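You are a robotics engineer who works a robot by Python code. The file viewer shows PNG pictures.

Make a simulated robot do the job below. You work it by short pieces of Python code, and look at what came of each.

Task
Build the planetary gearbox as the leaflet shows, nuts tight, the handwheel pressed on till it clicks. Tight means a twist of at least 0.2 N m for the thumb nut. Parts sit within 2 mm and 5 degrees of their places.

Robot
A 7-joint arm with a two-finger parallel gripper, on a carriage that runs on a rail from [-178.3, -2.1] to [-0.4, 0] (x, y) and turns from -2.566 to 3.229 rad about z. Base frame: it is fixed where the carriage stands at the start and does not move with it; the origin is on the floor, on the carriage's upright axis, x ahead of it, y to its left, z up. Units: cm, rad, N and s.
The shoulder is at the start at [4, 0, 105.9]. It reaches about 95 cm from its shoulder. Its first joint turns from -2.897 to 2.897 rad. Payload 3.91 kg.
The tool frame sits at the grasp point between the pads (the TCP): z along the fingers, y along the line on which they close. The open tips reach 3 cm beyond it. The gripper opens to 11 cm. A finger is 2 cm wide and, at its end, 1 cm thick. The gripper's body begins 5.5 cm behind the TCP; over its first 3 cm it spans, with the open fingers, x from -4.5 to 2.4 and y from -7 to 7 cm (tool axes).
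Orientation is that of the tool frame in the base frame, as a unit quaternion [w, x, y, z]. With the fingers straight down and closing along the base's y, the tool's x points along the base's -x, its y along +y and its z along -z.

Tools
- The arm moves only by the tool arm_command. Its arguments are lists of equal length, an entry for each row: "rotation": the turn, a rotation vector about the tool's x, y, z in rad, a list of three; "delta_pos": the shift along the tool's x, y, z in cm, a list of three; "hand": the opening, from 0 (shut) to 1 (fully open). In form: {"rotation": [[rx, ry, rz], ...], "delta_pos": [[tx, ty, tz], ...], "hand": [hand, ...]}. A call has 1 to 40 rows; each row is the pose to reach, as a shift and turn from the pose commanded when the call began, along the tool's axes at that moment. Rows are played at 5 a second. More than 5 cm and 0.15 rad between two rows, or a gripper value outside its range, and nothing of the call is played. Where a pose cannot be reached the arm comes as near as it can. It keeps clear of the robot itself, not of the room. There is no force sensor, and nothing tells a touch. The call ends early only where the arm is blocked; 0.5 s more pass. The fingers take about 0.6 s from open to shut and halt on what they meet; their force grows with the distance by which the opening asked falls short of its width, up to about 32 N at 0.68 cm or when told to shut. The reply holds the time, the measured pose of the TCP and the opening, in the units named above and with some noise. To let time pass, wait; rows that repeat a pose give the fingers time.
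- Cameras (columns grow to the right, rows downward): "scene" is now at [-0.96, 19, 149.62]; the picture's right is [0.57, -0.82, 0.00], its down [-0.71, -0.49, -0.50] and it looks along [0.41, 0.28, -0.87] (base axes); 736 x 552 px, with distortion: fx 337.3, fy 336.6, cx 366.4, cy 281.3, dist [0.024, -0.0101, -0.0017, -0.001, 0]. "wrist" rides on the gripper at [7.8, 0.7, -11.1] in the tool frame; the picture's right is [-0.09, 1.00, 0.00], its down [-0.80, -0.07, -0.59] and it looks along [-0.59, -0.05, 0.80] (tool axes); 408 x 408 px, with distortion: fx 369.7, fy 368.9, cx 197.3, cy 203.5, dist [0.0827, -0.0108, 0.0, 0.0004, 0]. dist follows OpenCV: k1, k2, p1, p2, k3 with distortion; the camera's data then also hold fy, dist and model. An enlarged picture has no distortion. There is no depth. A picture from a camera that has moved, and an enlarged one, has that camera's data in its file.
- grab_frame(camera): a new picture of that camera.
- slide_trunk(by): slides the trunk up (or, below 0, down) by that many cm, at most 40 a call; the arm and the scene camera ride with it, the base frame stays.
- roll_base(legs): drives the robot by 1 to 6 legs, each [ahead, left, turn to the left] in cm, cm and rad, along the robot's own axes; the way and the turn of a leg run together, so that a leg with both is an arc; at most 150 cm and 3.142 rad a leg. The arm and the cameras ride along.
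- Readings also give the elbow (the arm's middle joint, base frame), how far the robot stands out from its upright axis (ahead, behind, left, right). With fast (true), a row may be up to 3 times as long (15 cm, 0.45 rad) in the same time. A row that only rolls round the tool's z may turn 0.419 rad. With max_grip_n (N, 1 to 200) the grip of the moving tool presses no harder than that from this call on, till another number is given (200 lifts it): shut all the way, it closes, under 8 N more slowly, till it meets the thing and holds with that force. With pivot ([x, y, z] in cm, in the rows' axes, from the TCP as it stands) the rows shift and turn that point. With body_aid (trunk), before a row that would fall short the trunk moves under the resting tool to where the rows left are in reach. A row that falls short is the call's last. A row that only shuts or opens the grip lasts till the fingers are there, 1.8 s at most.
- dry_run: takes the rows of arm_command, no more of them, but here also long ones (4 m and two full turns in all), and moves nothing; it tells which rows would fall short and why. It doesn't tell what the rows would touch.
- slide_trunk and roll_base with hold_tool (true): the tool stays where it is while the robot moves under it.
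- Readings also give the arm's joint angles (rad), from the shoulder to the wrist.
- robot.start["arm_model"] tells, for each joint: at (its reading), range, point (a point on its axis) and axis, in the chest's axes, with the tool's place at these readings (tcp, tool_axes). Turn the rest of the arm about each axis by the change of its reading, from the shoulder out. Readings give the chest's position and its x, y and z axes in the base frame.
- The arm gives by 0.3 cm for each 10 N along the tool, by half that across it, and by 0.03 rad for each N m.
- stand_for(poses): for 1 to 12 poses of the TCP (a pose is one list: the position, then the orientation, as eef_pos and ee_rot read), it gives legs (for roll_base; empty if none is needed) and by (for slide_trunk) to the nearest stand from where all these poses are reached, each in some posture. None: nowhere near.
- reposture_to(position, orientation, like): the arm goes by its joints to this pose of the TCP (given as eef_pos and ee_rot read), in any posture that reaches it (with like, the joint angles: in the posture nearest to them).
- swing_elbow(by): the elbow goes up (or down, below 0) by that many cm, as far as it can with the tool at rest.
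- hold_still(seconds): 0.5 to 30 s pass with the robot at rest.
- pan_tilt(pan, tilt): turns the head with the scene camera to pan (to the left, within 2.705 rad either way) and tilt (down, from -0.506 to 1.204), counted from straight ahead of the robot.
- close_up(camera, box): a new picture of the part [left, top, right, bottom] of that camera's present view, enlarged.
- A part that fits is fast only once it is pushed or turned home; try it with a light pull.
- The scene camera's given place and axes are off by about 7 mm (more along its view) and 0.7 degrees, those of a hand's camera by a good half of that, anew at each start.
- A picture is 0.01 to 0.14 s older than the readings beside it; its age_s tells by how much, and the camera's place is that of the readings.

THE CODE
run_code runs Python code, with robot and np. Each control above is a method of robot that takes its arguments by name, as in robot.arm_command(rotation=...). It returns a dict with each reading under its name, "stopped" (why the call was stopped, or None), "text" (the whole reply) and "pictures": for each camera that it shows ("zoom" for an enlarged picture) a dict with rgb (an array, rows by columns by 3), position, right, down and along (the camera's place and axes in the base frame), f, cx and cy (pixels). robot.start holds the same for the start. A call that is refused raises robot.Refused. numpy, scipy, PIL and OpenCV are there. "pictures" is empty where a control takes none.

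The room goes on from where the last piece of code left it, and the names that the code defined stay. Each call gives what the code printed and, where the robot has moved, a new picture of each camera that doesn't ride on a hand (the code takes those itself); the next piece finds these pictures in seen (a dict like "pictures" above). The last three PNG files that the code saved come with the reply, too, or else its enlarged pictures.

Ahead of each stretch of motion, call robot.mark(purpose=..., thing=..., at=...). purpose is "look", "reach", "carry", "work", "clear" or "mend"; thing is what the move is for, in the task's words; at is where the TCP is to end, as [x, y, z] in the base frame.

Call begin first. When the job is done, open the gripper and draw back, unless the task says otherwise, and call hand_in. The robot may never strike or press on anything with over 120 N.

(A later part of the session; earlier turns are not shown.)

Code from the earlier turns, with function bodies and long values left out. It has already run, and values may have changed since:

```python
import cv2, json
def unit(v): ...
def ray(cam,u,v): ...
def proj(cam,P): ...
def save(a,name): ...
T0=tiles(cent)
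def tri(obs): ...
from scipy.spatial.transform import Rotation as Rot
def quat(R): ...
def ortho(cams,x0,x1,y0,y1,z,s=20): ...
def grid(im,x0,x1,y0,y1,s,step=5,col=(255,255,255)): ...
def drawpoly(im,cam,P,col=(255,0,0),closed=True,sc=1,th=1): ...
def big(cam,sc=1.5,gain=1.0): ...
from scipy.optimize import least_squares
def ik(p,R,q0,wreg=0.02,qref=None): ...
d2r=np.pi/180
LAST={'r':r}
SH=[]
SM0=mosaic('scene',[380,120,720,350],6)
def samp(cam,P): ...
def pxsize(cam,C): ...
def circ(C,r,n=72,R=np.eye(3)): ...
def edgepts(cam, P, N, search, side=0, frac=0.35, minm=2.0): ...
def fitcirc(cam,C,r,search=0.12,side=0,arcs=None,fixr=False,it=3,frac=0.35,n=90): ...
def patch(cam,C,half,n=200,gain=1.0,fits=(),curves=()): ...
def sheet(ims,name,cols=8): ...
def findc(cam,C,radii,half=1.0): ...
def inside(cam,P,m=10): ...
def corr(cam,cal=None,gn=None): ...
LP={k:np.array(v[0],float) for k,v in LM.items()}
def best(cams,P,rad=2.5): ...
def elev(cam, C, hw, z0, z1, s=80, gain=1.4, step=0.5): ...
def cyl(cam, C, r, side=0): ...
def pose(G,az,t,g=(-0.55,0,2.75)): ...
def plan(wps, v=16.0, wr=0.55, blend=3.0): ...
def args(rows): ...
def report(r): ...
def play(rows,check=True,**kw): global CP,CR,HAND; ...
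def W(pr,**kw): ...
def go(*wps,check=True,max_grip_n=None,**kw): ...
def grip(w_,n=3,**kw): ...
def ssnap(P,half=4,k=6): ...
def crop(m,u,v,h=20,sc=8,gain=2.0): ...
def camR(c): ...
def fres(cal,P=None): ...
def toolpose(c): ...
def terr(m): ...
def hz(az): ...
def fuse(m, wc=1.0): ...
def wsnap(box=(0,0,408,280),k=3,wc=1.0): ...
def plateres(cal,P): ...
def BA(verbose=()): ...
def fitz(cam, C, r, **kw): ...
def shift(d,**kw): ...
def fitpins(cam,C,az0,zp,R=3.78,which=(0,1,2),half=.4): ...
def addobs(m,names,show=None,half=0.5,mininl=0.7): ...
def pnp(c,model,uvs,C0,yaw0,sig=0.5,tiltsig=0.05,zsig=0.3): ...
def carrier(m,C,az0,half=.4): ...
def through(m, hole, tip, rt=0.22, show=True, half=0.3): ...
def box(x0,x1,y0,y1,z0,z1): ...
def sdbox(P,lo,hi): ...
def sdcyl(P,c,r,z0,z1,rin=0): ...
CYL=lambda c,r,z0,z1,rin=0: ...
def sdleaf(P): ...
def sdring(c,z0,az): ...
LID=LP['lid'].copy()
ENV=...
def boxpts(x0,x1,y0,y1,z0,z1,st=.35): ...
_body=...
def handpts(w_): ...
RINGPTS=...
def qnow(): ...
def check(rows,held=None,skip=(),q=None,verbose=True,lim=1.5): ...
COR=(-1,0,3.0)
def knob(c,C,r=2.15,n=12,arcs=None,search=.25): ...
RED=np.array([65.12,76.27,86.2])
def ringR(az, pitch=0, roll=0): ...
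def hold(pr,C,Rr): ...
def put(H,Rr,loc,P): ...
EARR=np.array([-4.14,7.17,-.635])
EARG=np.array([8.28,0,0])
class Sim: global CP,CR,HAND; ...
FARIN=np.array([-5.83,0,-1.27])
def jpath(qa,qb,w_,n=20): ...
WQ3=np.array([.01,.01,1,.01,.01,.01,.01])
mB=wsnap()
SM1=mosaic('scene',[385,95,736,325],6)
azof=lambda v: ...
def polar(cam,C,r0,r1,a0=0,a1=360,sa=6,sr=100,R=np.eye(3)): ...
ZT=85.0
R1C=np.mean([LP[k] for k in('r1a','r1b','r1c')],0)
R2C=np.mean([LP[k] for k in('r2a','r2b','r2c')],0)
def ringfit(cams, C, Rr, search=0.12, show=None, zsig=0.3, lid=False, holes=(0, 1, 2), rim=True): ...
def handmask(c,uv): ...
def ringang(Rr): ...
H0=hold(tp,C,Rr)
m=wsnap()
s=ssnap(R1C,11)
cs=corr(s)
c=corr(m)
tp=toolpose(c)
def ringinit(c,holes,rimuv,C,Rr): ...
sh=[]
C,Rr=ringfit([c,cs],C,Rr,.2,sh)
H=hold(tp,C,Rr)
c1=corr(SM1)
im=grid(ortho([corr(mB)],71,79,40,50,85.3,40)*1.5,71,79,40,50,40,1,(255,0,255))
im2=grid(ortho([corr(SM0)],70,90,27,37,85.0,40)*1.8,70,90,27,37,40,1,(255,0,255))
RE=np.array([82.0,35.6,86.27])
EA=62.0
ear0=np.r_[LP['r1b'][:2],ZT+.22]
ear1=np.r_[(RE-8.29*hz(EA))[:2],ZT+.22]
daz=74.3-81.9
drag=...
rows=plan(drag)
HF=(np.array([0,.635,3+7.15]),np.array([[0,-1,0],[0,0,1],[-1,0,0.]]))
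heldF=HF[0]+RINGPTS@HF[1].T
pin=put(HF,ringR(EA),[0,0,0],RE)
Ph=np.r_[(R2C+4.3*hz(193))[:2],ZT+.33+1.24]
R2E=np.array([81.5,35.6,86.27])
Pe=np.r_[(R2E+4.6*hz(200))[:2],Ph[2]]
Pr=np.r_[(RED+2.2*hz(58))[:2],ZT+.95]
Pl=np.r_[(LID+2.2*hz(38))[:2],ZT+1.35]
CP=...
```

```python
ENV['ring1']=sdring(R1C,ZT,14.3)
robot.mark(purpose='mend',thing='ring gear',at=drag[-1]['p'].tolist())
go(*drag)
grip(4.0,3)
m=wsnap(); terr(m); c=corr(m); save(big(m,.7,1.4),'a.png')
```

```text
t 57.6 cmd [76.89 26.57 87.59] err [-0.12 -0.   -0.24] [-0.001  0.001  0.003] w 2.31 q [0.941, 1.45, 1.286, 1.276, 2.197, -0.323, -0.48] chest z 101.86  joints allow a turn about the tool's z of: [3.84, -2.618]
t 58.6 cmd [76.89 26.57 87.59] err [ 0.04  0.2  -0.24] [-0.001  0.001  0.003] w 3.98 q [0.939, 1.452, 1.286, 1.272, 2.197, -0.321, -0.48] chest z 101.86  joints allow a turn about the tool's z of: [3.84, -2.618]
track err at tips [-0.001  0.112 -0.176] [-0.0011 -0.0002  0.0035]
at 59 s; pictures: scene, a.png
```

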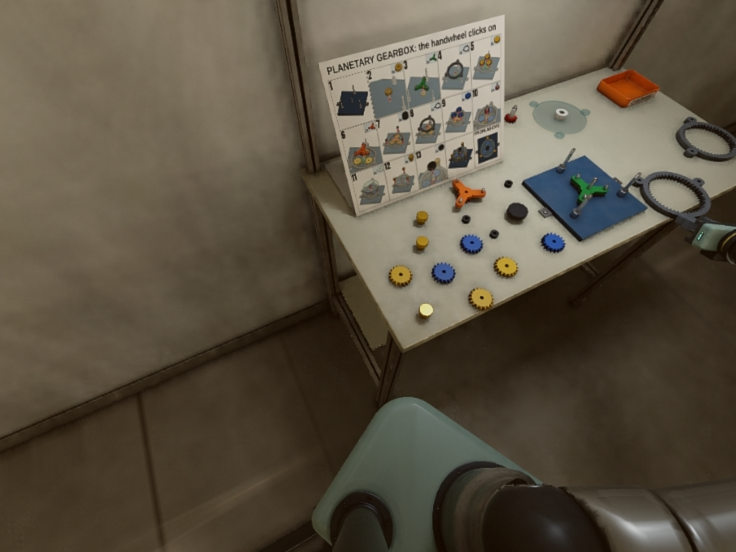

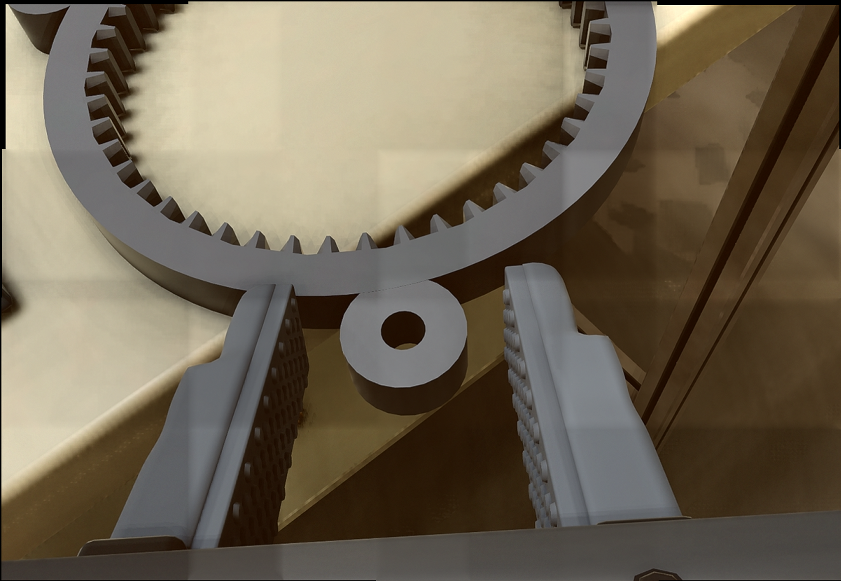

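```python
def ringfind(c,C,az,half=1.5):
    Ps=[findc(c,C+8.29*hz(az+180+120*i),[.425,1.24],half) for i in range(3)]; Cc=np.mean(Ps,0)
    return Cc,np.mean([(azof(P-Cc)-180-120*i-az+180)%360-180 for i,P in enumerate(Ps)])+az
s=ssnap(RE,11); cs=corr(s); C,az=ringfind(cs,RE,EA); C,Rr=ringfit([cs],C,ringR(az)); print(C,ringang(Rr))
Cw_,Rw_=ringfit([c],C,Rr,.25); print('wrist',Cw_,ringang(Rw_))
RE=np.r_[C[:2],86.26]; EA=azof(-Rr[:,0]); ENV['ring1']=sdring(RE,ZT,EA+180)
pin=put(HF,ringR(EA),[0,0,0],RE); pre=(pin[0]-5.0*hz(EA),pin[1])
robot.mark(purpose='clear',thing='ring gear',at=(CP-5*hz(EA)).tolist())
go(shift(-6*hz(EA-8)+[0,0,1.0],w=4.0))
qb,e=ik(*pre,np.array([.6,1.3,.6,1.2,1.5,.9,-1]),wreg=WQ3); check(jpath(qnow(),qb,4),lim=6)
robot.mark(purpose='reach',thing='ring gear',at=pin[0].tolist())
r=robot.reposture_to(position=pre[0].tolist(),orientation=quat(pre[1]),like=qb.tolist()); LAST['r']=r; CP,CR=pre[0].copy(),pre[1].copy(); report(r)
m=wsnap(); terr(m); c=corr(m); im=big(m,.8,1.6)
for P in [circ([0,0,z_],7.29,120) for z_ in(0,-1.27)]+[circ(8.29*hz(120*i)+[0,0,z_],1.24) for i in range(3) for z_ in(0,-1.27)]: drawpoly(im,c,RE+P@ringR(EA).T,(255,0,255),sc=.8)
save(im,'a.png')
```

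```text
ring fit inliers 0.85 246
[81.72365388 35.65032537 86.42561044] az 62.62 pitch 0.13 roll 0.10
ring fit inliers 1.0 148
wrist [81.95985089 35.75673292 86.26519787] az 62.54 pitch 0.03 roll -0.02
t 59.8 cmd [73.41 21.68 88.59] err [ 0.18 -0.1  -0.17] [-0.002 -0.002  0.001] w 3.98 q [1.098, 1.384, 1.264, 1.473, 2.224, -0.271, -0.478] chest z 101.88  joints allow a turn about the tool's z of: [3.84, -2.793]
20 rows; stretch 63.97 ikerr 0.00 q6 -0.27 0.75 q5 1.31 2.22 | fingers-ring1 2.54@17, fingers-table 5.38@19
t 62.0 cmd [74.76 22.2  85.62] err [-0.02  0.06 -0.11] [-0.004 -0.     0.003] w 3.98 q [0.827, 1.312, 0.607, 1.279, 1.536, 0.906, -1.058] chest z 101.83 
track err at tips [-0.014  0.008 -0.075] [-0.0022 -0.0003  0.0009]
at 62 s; pictures: scene, a.png
```

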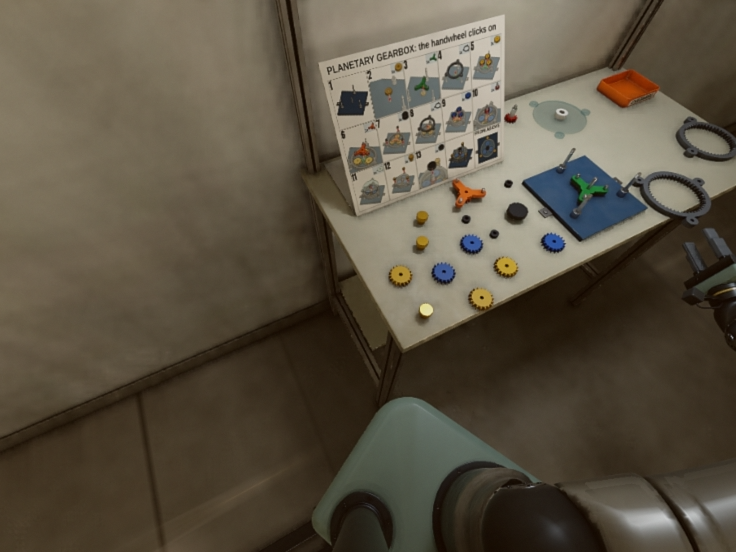

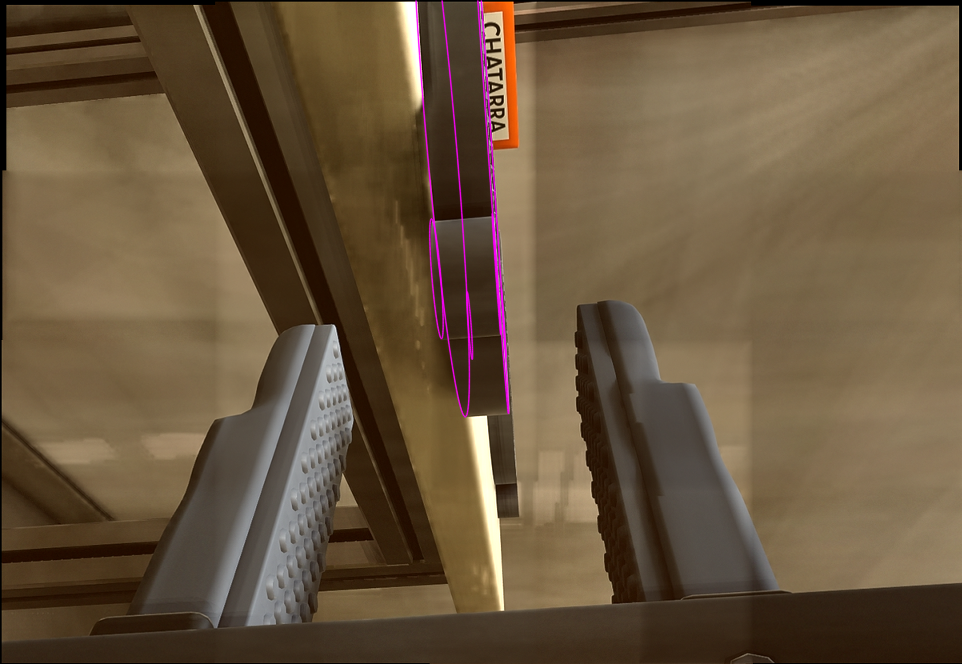

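```python
RE=np.array([81.97,35.74,86.26]); EA=62.58; ENV['ring1']=sdring(RE,ZT,EA+180)
pin=put(HF,ringR(EA),[0,0,0],RE+[0,0,.05])
rows=plan([W(pin,v=5,w=3.2)]); check(rows); play(rows)
grip(0.0)
robot.mark(purpose='carry',thing='ring gear',at=(CP+[0,0,3]).tolist())
go(shift([0,0,3],v=4))
m=wsnap(); terr(m); c=corr(m); tp=toolpose(c); s=ssnap(RE+[0,0,3],11); cs=corr(s)
im=big(m,.67,1.6); im2=big(s,1,1.6); Cc=tp[0]+tp[1]@HF[0]; Rc=tp[1]@HF[1]
for P in [circ([0,0,z_],7.29,120) for z_ in(0,-1.27)]+[circ(8.29*hz(120*i)+[0,0,z_],1.24) for i in range(3) for z_ in(0,-1.27)]:
    drawpoly(im,c,Cc+P@Rc.T,(255,0,255),sc=.67)
    if P[0,2]==0: drawpoly(im2,cs,Cc+P@Rc.T,(255,0,255))
save(np.hstack([im[:550],im2[:550]]),'a.png')
```

```text
6 rows; stretch 66.68 ikerr 0.00 q6 0.86 0.9 q5 1.54 1.54 | fingers-table 0.85@5, fingers-ring1 0.92@5
t 63.6 cmd [77.3  26.73 85.68] err [ 0.1  -0.19  0.11] [-0.003 -0.001  0.003] w 3.23 q [0.723, 1.363, 0.613, 1.127, 1.532, 0.86, -0.988] chest z 101.84  joints allow a turn about the tool's z of: [3.84, -1.92]
t 64.5 cmd [77.3  26.73 85.68] err [ 0.1  -0.19  0.08] [-0.006 -0.001  0.002] w 1.29 q [0.723, 1.363, 0.613, 1.127, 1.532, 0.86, -0.988] chest z 101.83  joints allow a turn about the tool's z of: [3.84, -1.92]
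t 65.6 cmd [77.3  26.73 88.68] err [ 0.09 -0.15  0.09] [-0.001  0.002  0.003] w 1.29 q [0.737, 1.306, 0.625, 1.168, 1.538, 0.843, -0.969] chest z 101.84  joints allow a turn about the tool's z of: [3.84, -2.094]
track err at tips [ 0.014 -0.089 -0.008] [-0.0019 -0.      0.0017]
at 66 s; pictures: scene, a.png
```

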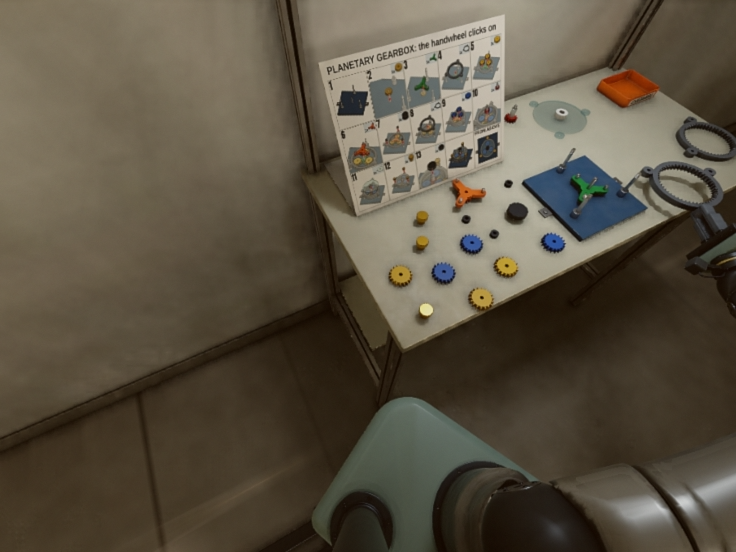

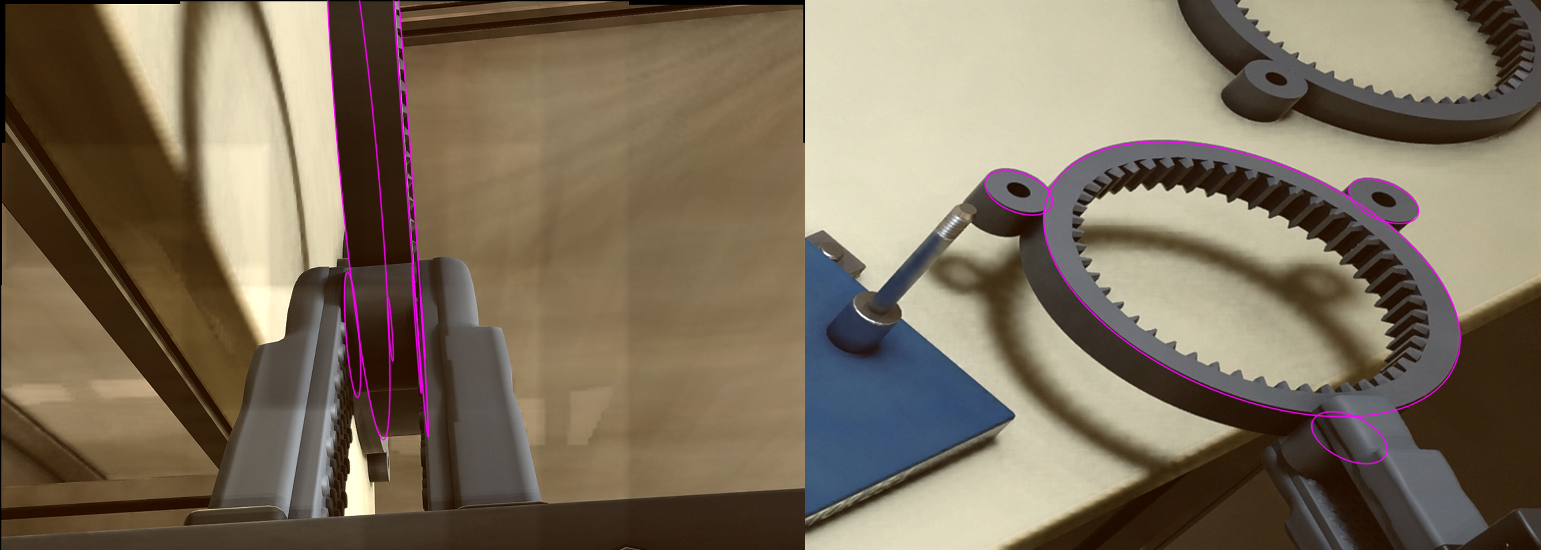

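```python
del ENV['ring1']
Ph=np.r_[(R2C+4.3*hz(193))[:2],ZT+.33+1.24]
mid=put(HF,ringR(50,3,35),EARG,[80,32,98]); hv=put(HF,ringR(23.5,4,90),EARR,Ph+[-2.5,-1,5.5])
with Sim() as S:
    S.go('lift',W(mid),held=heldF,lim=4)
    for q3,q5,q6,q7 in ((.8,.3,-.3,2.0),(1.2,.3,-.3,1.6)):
        qb,e=ik(*hv,np.array([.3,1.4,q3,.8,q5,q6,q7]),wreg=WQ3); print(qb.round(2),e)
        jp=jpath(S.q,qb,1.3); check(jp,heldF,lim=8,q=S.q); print(np.array([p for p,_,_ in jp[::3]]).round(0).tolist())
    qb,e=ik(*hv,np.array([.3,1.4,.9,.8,.3,-.3,2]),wreg=WQ3); S.q=qb; CP,CR=hv
    S.go('hook',W(put(HF,ringR(23.5,4,90),EARR,Ph+[0,0,1.8]),v=6),W(put(HF,ringR(23.5,4,90),EARR,Ph),v=3),held=heldF,blend=.6); sk=['ring2']
    S.go('pull',W(put(HF,ringR(23.5,10,90),EARR,Ph+(Pe-Ph)*.3),v=6),W(put(HF,ringR(23.5,10,90),EARR,Pe),v=6),held=heldF,skip=sk,lim=3)
    S.go('to red',shift([0,0,8]),W(put(HF,ringR(40,25,45),EARG,[62,44,104])),W(put(HF,ringR(58,28,0),FARIN,Pr+[-1,-1,7])),W(put(HF,ringR(58,28,0),FARIN,Pr),v=6),held=heldF,skip=sk,lim=2)
```

```text
lift: 8 rows; stretch 65.76 ikerr 0.00 q6 0.51 0.82 q5 1.56 1.93 | held-table 3.31@0, fingers-table 3.33@0, held-plate 3.62@0, held-tab 4.00@0
     q [ 0.74  1.15  0.79  1.31  1.93  0.51 -0.66] max step 0.06
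[ 0.39  1.28  0.8   0.84  0.12 -0.39  2.28] 8.02856547645963e-06
20 rows; stretch 70.61 ikerr 0.72 q6 0.12 0.51 q5 1.5 2.86 | held-table -2.50@14, held-ring2 -0.48@14, body-plate 4.15@9, fingers-table 4.39@9, body-table 4.92@8, body-studB 5.87@9, fingers-plate 6.82@7
[[79.0, 31.0, 98.0], [78.0, 34.0, 95.0], [79.0, 35.0, 93.0], [81.0, 36.0, 92.0], [83.0, 36.0, 93.0], [85.0, 36.0, 95.0], [87.0, 38.0, 99.0]]
[ 0.48  1.42  1.2   0.84  0.15 -0.41  1.83] 6.565299801652284e-06
20 rows; stretch 70.61 ikerr 0.72 q6 0.16 0.51 q5 1.57 2.86 | held-table -2.11@10, held-ring2 0.12@15, body-studB 4.48@9, body-plate 5.24@7, body-table 6.49@5, fingers-table 7.18@9, fingers-studB 7.18@7
[[79.0, 31.0, 98.0], [78.0, 35.0, 96.0], [78.0, 37.0, 95.0], [80.0, 38.0, 95.0], [82.0, 39.0, 95.0], [84.0, 39.0, 97.0], [87.0, 38.0, 99.0]]
hook: 8 rows; stretch 73.52 ikerr 0.00 q6 -0.37 -0.26 q5 -0.03 0.11 | held-ring2 0.23@7, held-table 0.33@7
     q [ 0.3   1.5   0.95  0.51 -0.03 -0.26  2.22] max step 0.09
pull: 23 rows; stretch 72.50 ikerr 0.00 q6 -0.93 -0.33 q5 0.03 0.2 | held-table 0.25@6, held-plate 2.33@22
     q [ 0.85  0.99  0.99  1.96  0.11 -0.93  2.3 ] max step 0.12
to red: 28 rows; stretch 67.24 ikerr 0.00 q6 -0.91 0.04 q5 0.07 0.43 | held-table 0.25@27, held-red 0.50@27, held-lid 0.53@27, held-wall 1.19@27, held-studB 1.68@9
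     q [-0.12  1.05  0.39  1.09  0.07 -0.01  1.12] max step 0.1
at 66 s; pictures: none, as the robot has not moved
```

```python
for zm,rl in ((101,20),(104,30)):
  for up,back in ((11,3),(14,3)):
    mid=put(HF,ringR(52,8,rl),EARG,[80,31,zm]); hv=put(HF,ringR(23.5,6,90),EARR,Ph+[-back,-back*.43,up])
    qa,_=ik(*mid,qnow(),wreg=.05); qb,e=ik(*hv,np.array([.4,1.3,1.15,.8,.3,-.3,1.8]),wreg=WQ3)
    jp=jpath(qa,qb,1.3); low=[((p+heldF@R.T)[:,2].min()-ZT).round(1) for p,R,_ in jp]
    sb=min(ENV['studB'](p+np.vstack([_body,heldF])@R.T).min() for p,R,_ in jp)
    print(zm,rl,up,qa.round(2),qb.round(2),round(e,3),'lowest',min(low),'stud',round(sb,1),'tcp z',[round(p[2]) for p,_,_ in jp[::3]])
```

```text
101 20 11 [ 0.71  1.04  0.69  1.29  1.71  0.48 -0.58] [ 0.47  1.3   1.15  0.84  0.49 -0.37  1.61] 0.0 lowest 5.0 stud 8.9 tcp z [101, 100, 100, 101, 102, 103, 105]
101 20 14 [ 0.71  1.04  0.69  1.29  1.71  0.48 -0.58] [ 0.46  1.26  1.15  0.81  0.63 -0.36  1.49] 0.0 lowest 7.2 stud 10.1 tcp z [101, 101, 102, 103, 104, 106, 108]
104 30 11 [ 0.71  0.99  0.69  1.28  1.66  0.47 -0.32] [ 0.47  1.3   1.15  0.84  0.49 -0.37  1.61] 0.0 lowest 6.7 stud 9.9 tcp z [104, 103, 102, 103, 103, 104, 106]
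104 30 14 [ 0.71  0.99  0.69  1.28  1.66  0.47 -0.32] [ 0.46  1.26  1.15  0.81  0.63 -0.36  1.49] 0.0 lowest 9.0 stud 11.2 tcp z [104, 104, 104, 105, 106, 107, 109]
at 66 s; pictures: none, as the robot has not moved
```

```python
def repo(pr,q):
    global CP,CR
    r=robot.reposture_to(position=np.asarray(pr[0]).tolist(),orientation=quat(pr[1]),like=np.asarray(q).tolist()); LAST['r']=r; CP,CR=np.array(pr[0]),pr[1].copy(); report(r); return r
hook=put(HF,ringR(23.5,4,90),EARR,Ph)
robot.mark(purpose='carry',thing='ring gear, as a hook for the second ring gear',at=hook[0].tolist())
mid=put(HF,ringR(52,8,22),EARG,[80,31,102]); hv=put(HF,ringR(23.5,6,90),EARR,Ph+[-3,-1.3,11.5])
rows=plan([W(mid)]); check(rows,heldF); play(rows)
qb,e=ik(*hv,np.array([.4,1.3,1.15,.8,.3,-.3,1.8]),wreg=WQ3); repo(hv,qb)
rows=plan([W(put(HF,ringR(23.5,4,90),EARR,Ph+[0,0,2.4]),v=9)]); check(rows,heldF); play(rows)
def ringwire(im,c,Cc,Rc,sc,col=(255,0,255),zs=(0,-1.3)):
    for P in [circ([0,0,z_],7.29,120) for z_ in zs]+[circ(8.29*hz(120*i)+[0,0,z_],r_) for i in range(3) for z_ in zs for r_ in(1.24,)]: drawpoly(im,c,Cc+P@Rc.T,col,sc=sc)
def both(Cs,half=11,extra=None,gain=1.6):
    m=wsnap(); c=corr(m); tp=toolpose(c); s=ssnap(Cs,half); cs=corr(s); im=big(m,.67,gain); im2=big(s,550/s['rgb'].shape[0],gain); sc2=550/s['rgb'].shape[0]
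    if extra: extra(im,c,tp,.67); extra(im2,cs,tp,sc2)
    save(np.hstack([im[:550],im2[:550]]),'a.png'); return m,s
def ex(im,c,tp,sc):
    ringwire(im,c,tp[0]+tp[1]@HF[0],tp[1]@HF[1],sc); ringwire(im,c,R2C,ringR(9),sc,(0,255,255),(0,))
m,s=both(np.array([98,43,92.]),12,ex); terr(m)
```

```text
6 rows; stretch 65.59 ikerr 0.00 q6 0.48 0.81 q5 1.56 1.7 | 
t 67.3 cmd [ 78.62  29.62 101.68] err [-0.1   0.02 -0.14] [ 0.002  0.001 -0.001] w 1.29 q [0.712, 1.018, 0.695, 1.295, 1.705, 0.48, -0.531] chest z 101.83  joints allow a turn about the tool's z of: [3.491, -2.618]
t 71.0 cmd [ 86.83  37.94 106.69] err [ 0.03  0.03 -0.07] [ 0.005 -0.002  0.003] w 1.29 q [0.478, 1.293, 1.155, 0.845, 0.483, -0.375, 1.614] chest z 101.91 
7 rows; stretch 73.38 ikerr 0.00 q6 -0.37 -0.27 q5 0.08 0.46 | 
t 73.1 cmd [89.56 39.13 97.12] err [ 0.06 -0.34  0.  ] [-0.004  0.006  0.003] w 1.29 q [0.36, 1.541, 1.281, 0.546, 0.096, -0.265, 1.765] chest z 101.91  joints allow a turn about the tool's z of: [2.443, -6.283]
track err at tips [ 0.018 -0.099 -0.062] [-0.0028  0.0042  0.0008]
at 73 s; pictures: scene, a.png
```

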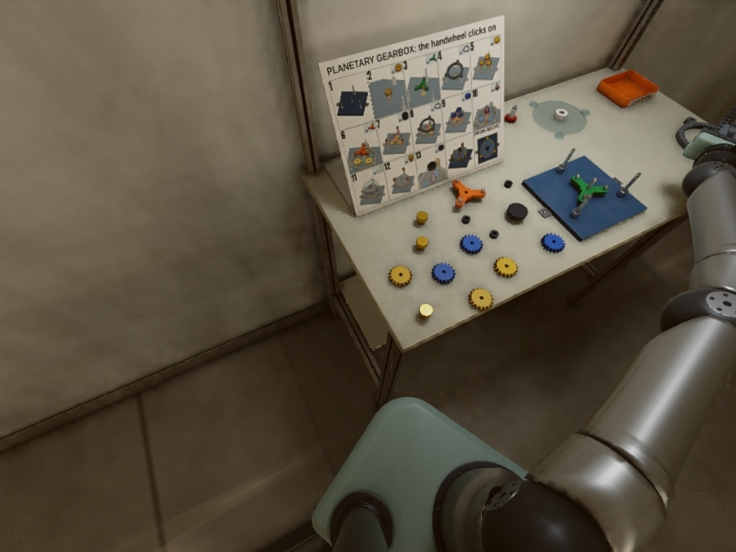

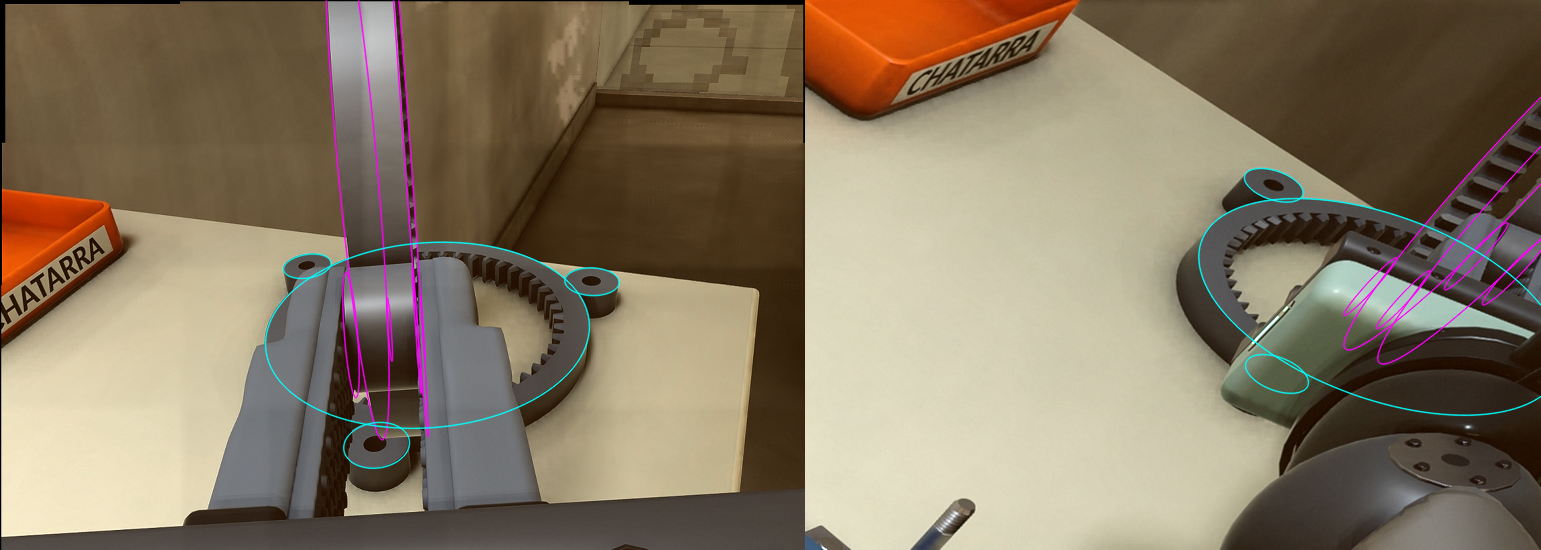

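```python
R2E=np.array([81.5,35.8,86.27]); Pe=np.r_[(R2E+4.6*hz(200))[:2],Ph[2]]
end=put(HF,ringR(23.5,10,90),EARR,Pe)
robot.mark(purpose='work',thing='second ring gear, pulled into reach',at=end[0].tolist())
rows=plan([W(hook,v=3,b=.25),W(put(HF,ringR(23.5,4.5,90),EARR,Ph+(Pe-Ph)*.06),v=2.5),W(put(HF,ringR(23.5,10,90),EARR,Ph+(Pe-Ph)*.35),v=6),W(end,v=7)],blend=.5); check(rows,heldF,skip=['ring2']); play(rows)
def ex(im,c,tp,sc):
    ringwire(im,c,tp[0]+tp[1]@HF[0],tp[1]@HF[1],sc); ringwire(im,c,R2E,ringR(18),sc,(0,255,255),(0,))
m,s=both(R2E+[-2,0,2],12,ex); terr(m)
```

```text
27 rows; stretch 73.48 ikerr 0.00 q6 -0.98 -0.26 q5 -0.03 0.23 | held-table 0.32@9
t 78.9 cmd [65.41 29.11 96.11] err [-0.05  0.05  0.04] [ 0.001  0.002 -0.002] w 1.29 q [1.005, 1.328, 1.33, 1.967, 0.145, -0.986, 1.831] chest z 101.91  joints allow a turn about the tool's z of: [1.92, -6.283]
track err at tips [-0.062  0.031 -0.018] [ 0.0005 -0.0003 -0.0015]
at 79 s; pictures: scene, a.png
```

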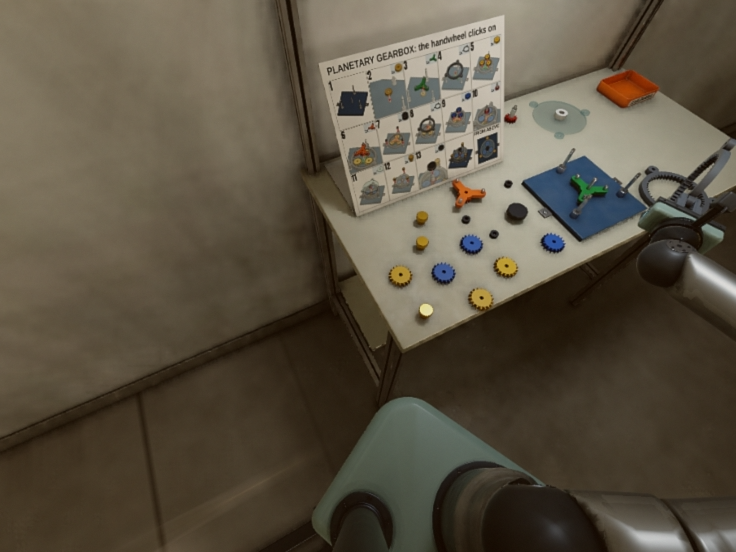

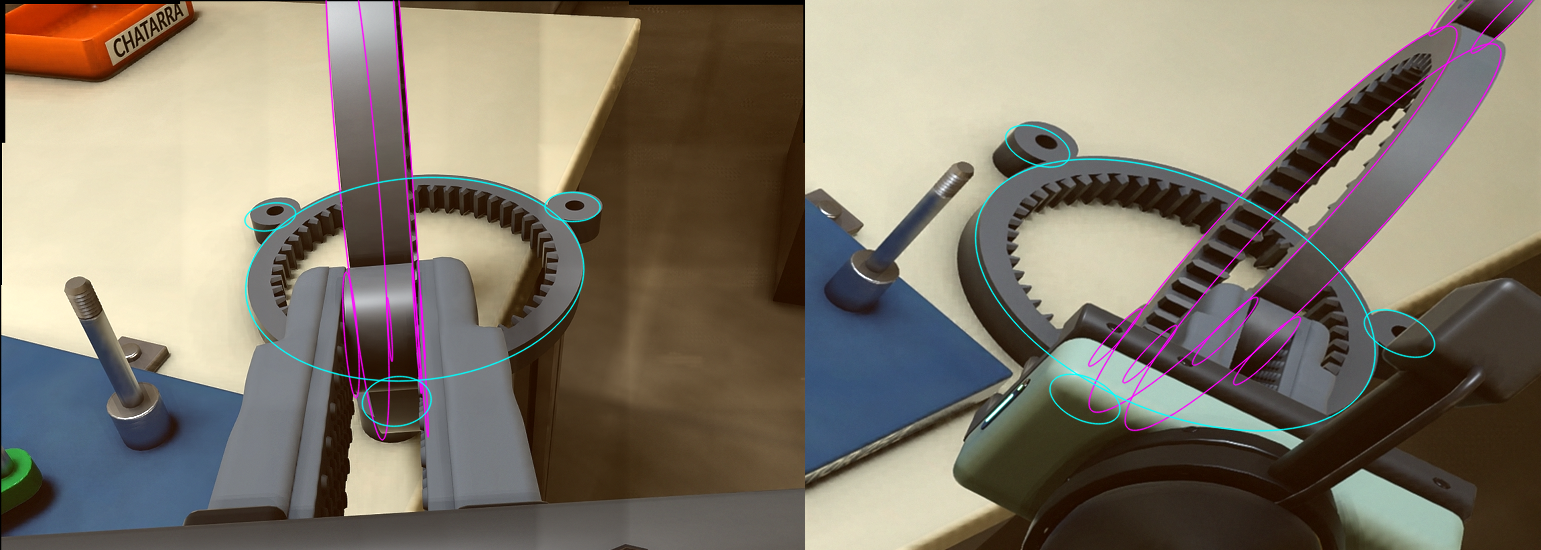

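```python
ims=[]
for cc in (corr(SM0),corr(SM1),corr(T0['lid'])):
    uv=proj(cc,[[52.3,65,88]])[0].astype(int); im=big(cc,1,1.5)
    drawpoly(im,cc,np.array([[44,63.2,85],[52.3,63.2,85],[52.3,63.2+.555*14,99]]),(255,0,255),False)
    drawpoly(im,cc,circ(np.r_[RED[:2],86.2],1.65),(0,255,255))
    im=cv2.copyMakeBorder(im,300,300,300,300,cv2.BORDER_CONSTANT); ims.append(im[uv[1]+300-230:uv[1]+300+130,uv[0]+300-180:uv[0]+300+240])
save(np.hstack(ims),'a.png')
```

```text
at 79 s; pictures: a.png
```

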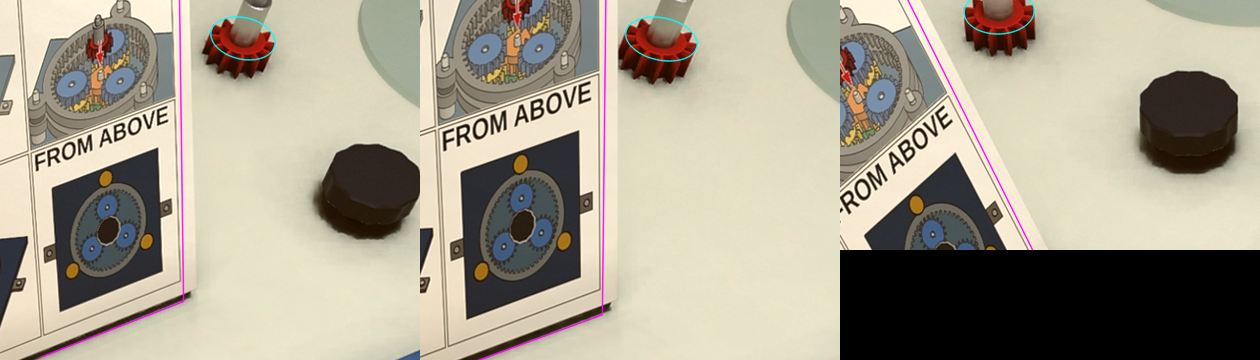

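```python
def sdleaf(P):
    n=unit([0,-26.5,14.7]); d=(P-[0,63.1,85])@n
    return np.maximum(np.hypot(np.maximum(d,0),np.maximum(P[:,0]-53.0,0))+np.minimum(np.maximum(d,P[:,0]-53.0),0),np.maximum(10.8-P[:,0],P[:,2]-112.5))
ENV['leaf']=sdleaf; ENV['ring2']=sdring(R2E,ZT,197)
def lasso(target,rad,az,pitch,gap): return put(HF,ringR(az,pitch,0),FARIN,np.r_[(np.asarray(target)[:2]+rad*hz(az)[:2]),ZT+gap+1.46*np.sin(pitch*d2r)+.03])
for y in (62.5,63.5,64.5,66,68):
    for x in np.arange(59.5,63,.25):
        o=[]
        for az in range(45,80,3):
            pr=lasso([x,y],1.5,az,34,.25); Pw=pr[0]+heldF@pr[1].T; o.append((min(sdleaf(Pw).min(),ENV['studC'](Pw).min()),az))
        if max(o)[0]>.75: print(y,x,max(o)); break
REDE=np.array([61.0,64.0])
with Sim() as S:
    mid=put(HF,ringR(30,18,65),EARG,[66,36,103]); hv=lasso(RED,2.3,58,28,8.0)
    S.go('unhook',shift([.4,.15,.3],v=3),shift([.4,.15,4],v=8),W(mid),held=heldF,skip=['ring2'],lim=4,blend=1.5)
    for q3 in (1.0,1.3):
        qb,e=ik(*hv,np.array([0,1.3,q3,1.1,1.2,-.5,-.8]),wreg=WQ3); print(qb.round(2),e); jp=jpath(S.q,qb,1.3)
        print({k:round(min(f(p+np.vstack([_body,heldF])@R.T).min() for p,R,_ in jp),1) for k,f in ENV.items() if k in('studA','studB','studC','leaf','wall','red','table')})
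    S.q=qb; CP,CR=hv
    S.go('down',W(lasso(RED,2.3,58,28,.3),v=6),held=heldF,lim=2)
    S.go('rake',W(lasso(REDE,1.5,63,34,.27),v=5),held=heldF,skip=['red'],lim=2.5)
```

```text
64.5 61.5 (np.float64(0.7829234330429031), 66)
66 62.0 (np.float64(0.9910817623767585), 72)
68 62.0 (np.float64(0.8779035682566274), 75)
unhook: 10 rows; stretch 50.41 ikerr 0.00 q6 -0.97 -0.71 q5 0.16 0.55 | held-table 0.73@0, held-plate 2.38@0
     q [ 0.86  0.96  1.24  1.86  0.55 -0.71  1.43] max step 0.08
[ 0.11  1.13  1.    1.04  1.66 -0.35 -0.9 ] 1.397789904439651e-05
{'table': np.float64(3.8), 'wall': np.float64(1.1), 'leaf': np.float64(3.5), 'red': np.float64(3.1), 'studA': np.float64(6.2), 'studB': np.float64(1.4), 'studC': np.float64(5.9)}
[ 0.18  1.27  1.3   1.04  1.4  -0.51 -0.92] 5.628415001619517e-06
{'table': np.float64(6.3), 'wall': np.float64(1.1), 'leaf': np.float64(3.5), 'red': np.float64(4.4), 'studA': np.float64(8.0), 'studB': np.float64(2.8), 'studC': np.float64(8.0)}
down: 7 rows; stretch 67.85 ikerr 0.00 q6 -0.5 -0.43 q5 1.19 1.38 | held-table 0.32@6, held-lid 0.59@6, held-red 0.60@6, held-wall 1.10@0
     q [ 0.18  1.35  1.24  1.08  1.19 -0.43 -0.72] max step 0.03
rake: 14 rows; stretch 66.66 ikerr 0.00 q6 -0.45 -0.44 q5 1.18 1.31 | held-table 0.28@10, held-leaf 0.32@11, held-lid 0.53@1, held-studC 1.01@13, held-wall 2.00@0
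     q [ 0.54  1.19  1.28  1.56  1.31 -0.44 -0.78] max step 0.04
at 79 s; pictures: none, as the robot has not moved
```

```python
REDE=np.array([61.65,64.7])
mid=put(HF,ringR(30,18,65),EARG,[66,37,105]); hv=lasso(RED,2.3,58,28,7.5)
robot.mark(purpose='carry',thing='ring gear, as a loop for the red sun gear',at=lasso(RED,2.3,58,28,.3)[0].tolist())
rows=plan([shift([.4,.15,.3],v=3),shift([.4,.15,4],v=8),W(mid)],blend=1.5); check(rows,heldF,skip=['ring2']); play(rows)
qb,e=ik(*hv,np.array([0,1.3,1.35,1.1,1.2,-.5,-.8]),wreg=WQ3); jp=jpath(qnow(),qb,1.3)
cl={k:round(min(f(p+np.vstack([_body,heldF])@R.T).min() for p,R,_ in jp),1) for k,f in ENV.items() if k in('studA','studB','studC','leaf','red','table')}; print(cl)
assert min(cl.values())>2.5
repo(hv,qb)
def ex(im,c,tp,sc):
    ringwire(im,c,tp[0]+tp[1]@HF[0],tp[1]@HF[1],sc,zs=(0,)); drawpoly(im,c,circ(RED,1.65),(0,255,255),sc=sc); drawpoly(im,c,np.array([[30,83.5,85],[90,83.5,85]]),(0,255,0),sc=sc)
m,s=both(np.array([64,74,90.]),13,ex); terr(m)
```

```text
10 rows; stretch 51.24 ikerr 0.00 q6 -0.97 -0.7 q5 0.16 0.61 | held-table 0.73@0
t 81.3 cmd [ 64.1   36.57 105.32] err [-0.01 -0.07  0.12] [ 0.003 -0.004 -0.004] w 1.29 q [0.838, 0.92, 1.251, 1.834, 0.604, -0.705, 1.408] chest z 101.91  joints allow a turn about the tool's z of: [2.793, -6.283]
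{'table': np.float64(7.5), 'leaf': np.float64(3.5), 'red': np.float64(4.0), 'studA': np.float64(9.7), 'studB': np.float64(4.1), 'studC': np.float64(8.5)}
t 84.5 cmd [ 59.02  66.51 101.28] err [-0.07 -0.19 -0.01] [-0.004 -0.004  0.   ] w 1.29 q [0.185, 1.267, 1.299, 1.054, 1.374, -0.51, -0.894] chest z 101.75 
track err at tips [-0.029 -0.092 -0.065] [-0.0026 -0.0051 -0.0011]
at 85 s; pictures: scene, a.png
```

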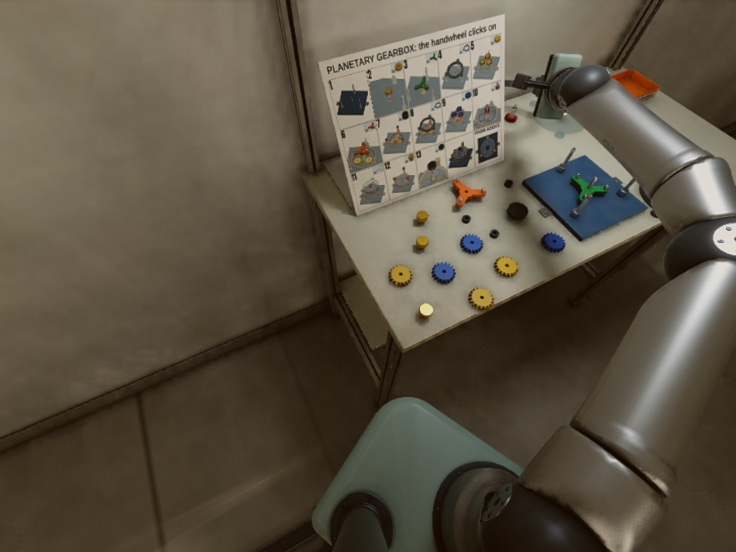

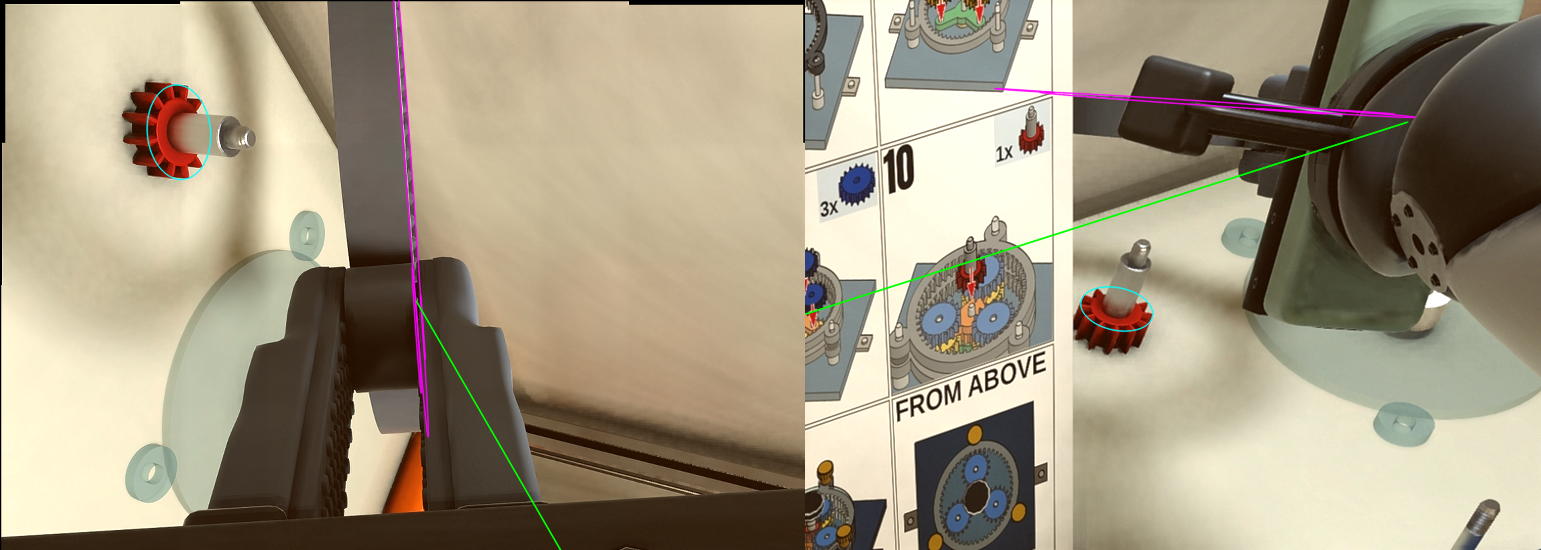

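```python
flat=[q for q in SH if q['name']=='wrist' and abs(q['grip']-1.29)<.02]; ims=[]
for q in flat:
    c=corr(q); tp=toolpose(c); im=big(q,2,2.0)
    for i in range(3):
        for z_ in(0,-1.3): drawpoly(im,c,tp[0]+(HF[0]+circ(8.29*hz(120*i)+[0,0,z_],1.24)@HF[1].T)@tp[1].T,(255,0,255),sc=2)
    ims.append(im[1080:1400,1020:1340])
sheet(ims,'a.png'); print(len(flat), np.linalg.norm(tp[0]+tp[1]@(HF[0]+HF[1]@EARR)-c['position']))
```

```text
4 29.13387791793784
at 85 s; pictures: a.png
```

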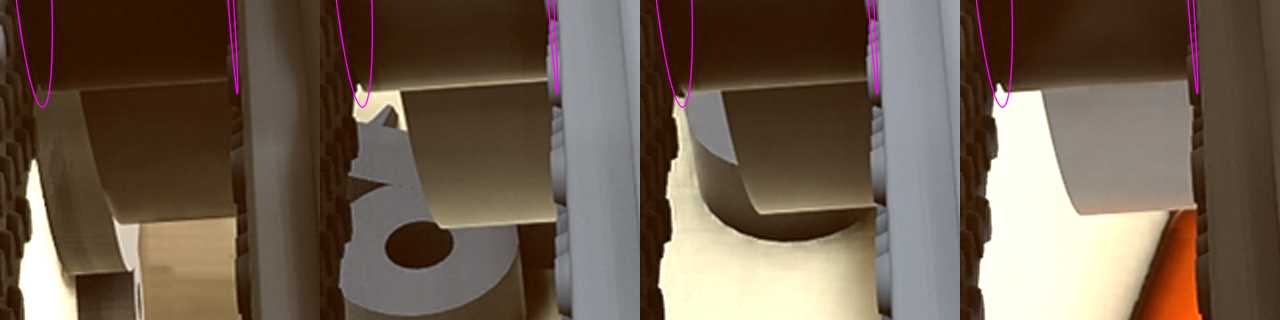

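```python
Rt_=Rot.from_rotvec([0,1.0*d2r,0]).as_matrix(); e_=HF[0]+HF[1]@EARG+[0,0,.1]; HF=(e_-Rt_@HF[1]@EARG,Rt_@HF[1]); heldF=HF[0]+RINGPTS@HF[1].T; print(HF[0])
end=lasso(REDE,1.5,66,34,.3)
robot.mark(purpose='work',thing='red sun gear, pulled into reach',at=end[0].tolist())
rows=plan([W(lasso(RED,2.35,58,28,.36),v=6,b=.3),W(lasso(RED-.8*hz(66),1.6,60,28,.36),v=2.5),W(end,v=4.5)],blend=.5); check(rows,heldF,skip=[('held','red')]); play(rows)
def ex(im,c,tp,sc): drawpoly(im,c,circ(np.r_[REDE,86.2],1.65),(0,255,255),sc=sc)
m,s=both(np.array([60,64,88.]),11,ex); terr(m)
```

```text
[ 0.14450593  0.635      10.24873892]
22 rows; stretch 67.78 ikerr 0.00 q6 -0.5 -0.42 q5 1.15 1.44 | held-table 0.31@21, held-lid 0.64@6, held-leaf 0.80@20, held-wall 1.02@0
t 90.0 cmd [56.95 54.23 95.66] err [ 0.03 -0.03  0.06] [ 0.001  0.003 -0.001] w 1.29 q [0.525, 1.19, 1.262, 1.499, 1.459, -0.398, -0.953] chest z 101.77  joints allow a turn about the tool's z of: [4.363, -2.094]
track err at tips [ 0.046 -0.051  0.024] [0.0025 0.0018 0.0009]
at 90 s; pictures: scene, a.png
```

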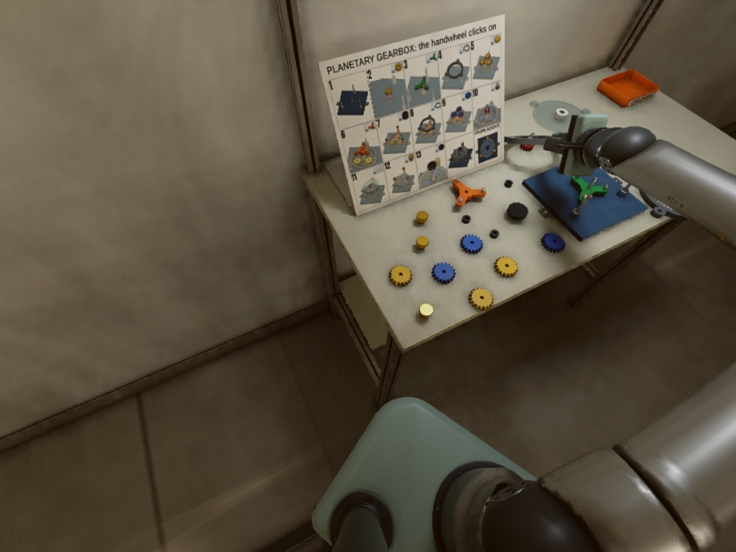

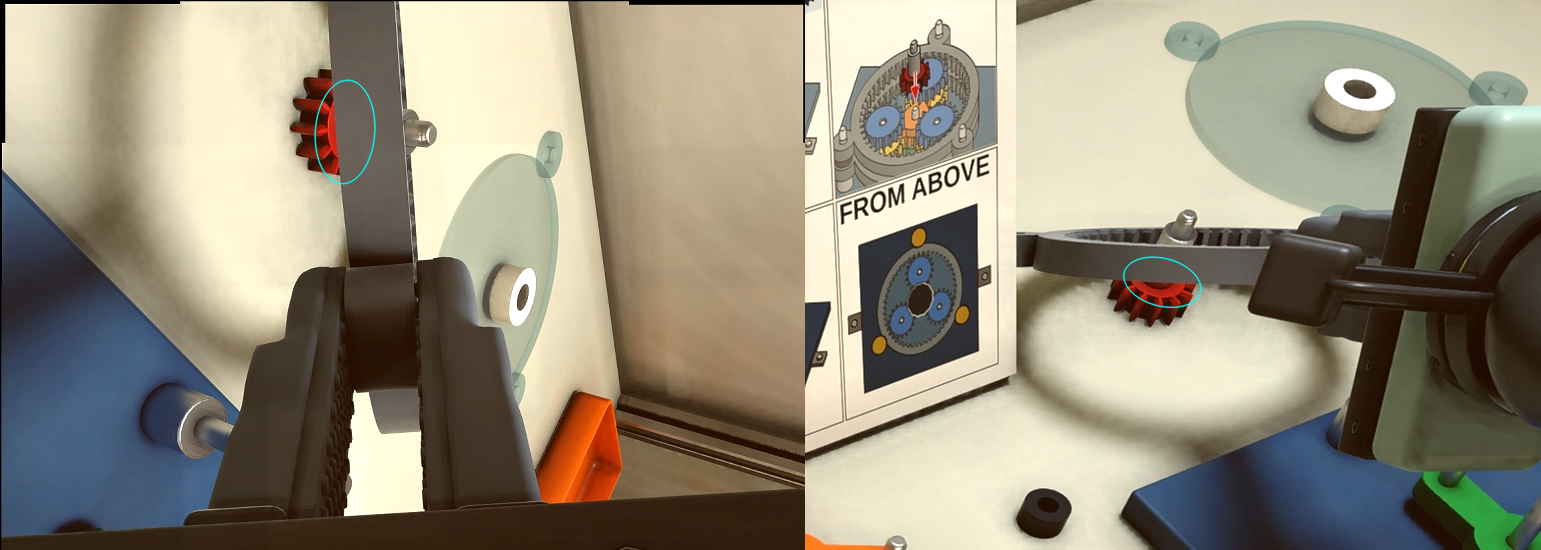

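```python
c=corr(m); cs=corr(s); k2=550/s['rgb'].shape[0]
P,e=tri([(c,432/.67,134/.67),(cs,(1188-805)/k2,215/k2)]); print(P,e)
RED=np.r_[P[:2],86.2]; redsdf=lambda c:(lambda P:np.minimum(sdcyl(P,c,1.7,85,86.25),sdcyl(P,c,.7,85,89.5))); ENV['red']=redsdf(RED.copy())
def lidsdf(c,az):
    fs=[CYL(c,7.32,85,85.42),CYL(c,1.56,85,86.7)]+[CYL(np.array(c[:2])+8.29*hz(az+120*i)[:2],1.24,85,85.42) for i in range(3)]
    return lambda P:np.min([f(P) for f in fs],0)
ENV['lid']=lidsdf(LID.copy(),228.7); LIDE=np.array([67.3,63.5])
wp1=[shift(.7*hz(66)+[0,0,.2],v=3,b=.4),shift(.7*hz(66)+[.3,0,6],v=9,b=2),W(lasso(LID,2.2,35,27,4.2),b=1.5),W(lasso(LID,2.2,35,27,.72),v=5,b=.3),W(lasso(LID-.8*hz(35),1.55,35,27,.72),v=2.5,b=.5),W(lasso(LIDE,1.55,34,29,.7),v=4)]
rows=plan(wp1); check(rows,heldF,lim=2.5)
check(rows[:-16],heldF,lim=2.5)
ENV['red']=redsdf(np.array([58.4,63.6,86.2])); check(rows[-5:],heldF,skip=['lid'],lim=2.5); ENV['red']=redsdf(RED.copy()); print(robot.dry_run(**args(rows[:40]))['text'])
```

```text
[61.33376209 64.78740036 89.62298591] [[-1.8, -0.6], [0.6, -0.9]]
33 rows; stretch 72.38 ikerr 0.00 q6 -0.87 -0.41 q5 0.85 1.63 | held-lid -0.74@19, held-red 0.41@0, held-table 0.51@0, held-leaf 0.94@0, held-studC 1.28@32, held-plate 1.54@32, body-leaf 2.23@15
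17 rows; stretch 72.38 ikerr 0.00 q6 -0.63 -0.41 q5 1.06 1.63 | held-lid -0.28@15, held-red 0.41@0, held-table 0.51@0, held-leaf 0.94@0, held-studC 2.08@0, body-leaf 2.23@15
5 rows; stretch 62.25 ikerr 0.00 q6 -0.95 -0.89 q5 0.8 0.81 | held-table 0.72@4, held-studC 1.28@4, held-red 1.29@4, held-plate 1.54@4
every row is in reach
at 90 s; pictures: scene
```

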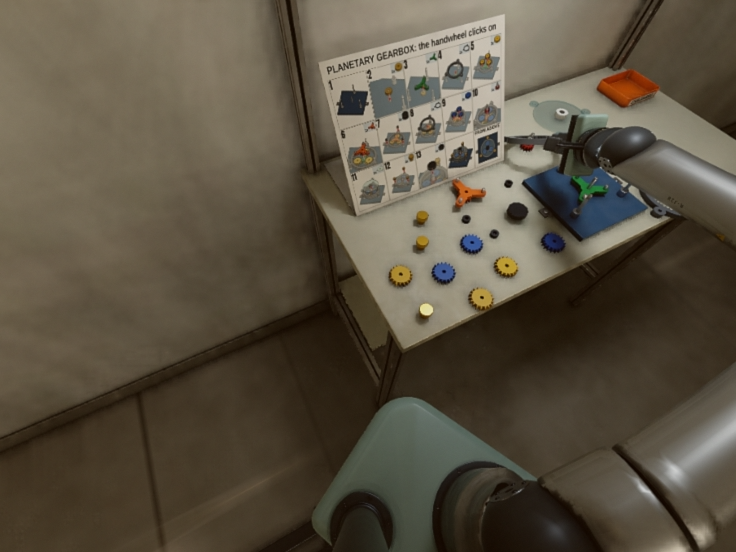

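```python
robot.mark(purpose='work',thing='lid, pulled into reach',at=rows[-1][0].tolist())
play(rows)
def ex(im,c,tp,sc):
    drawpoly(im,c,circ([58.4,63.8,86.2],1.65),(0,255,255),sc=sc); drawpoly(im,c,circ(np.r_[LIDE,85.4],7.3),(0,255,255),sc=sc); drawpoly(im,c,circ(np.r_[LIDE,86.67],1.55),(0,255,255),sc=sc)
m,s=both(np.array([63,64,88.]),11,ex); terr(m)
```

```text
t 97.1 cmd [57.16 56.7  94.79] err [0.1  0.05 0.08] [ 0.    -0.     0.003] w 1.29 q [0.274, 1.112, 1.079, 1.501, 0.867, -0.836, 0.094] chest z 101.85  joints allow a turn about the tool's z of: [3.84, -6.283]
track err at tips [ 0.013  0.058 -0.038] [ 0.0024 -0.0027  0.0023]
at 97 s; pictures: scene, a.png
```

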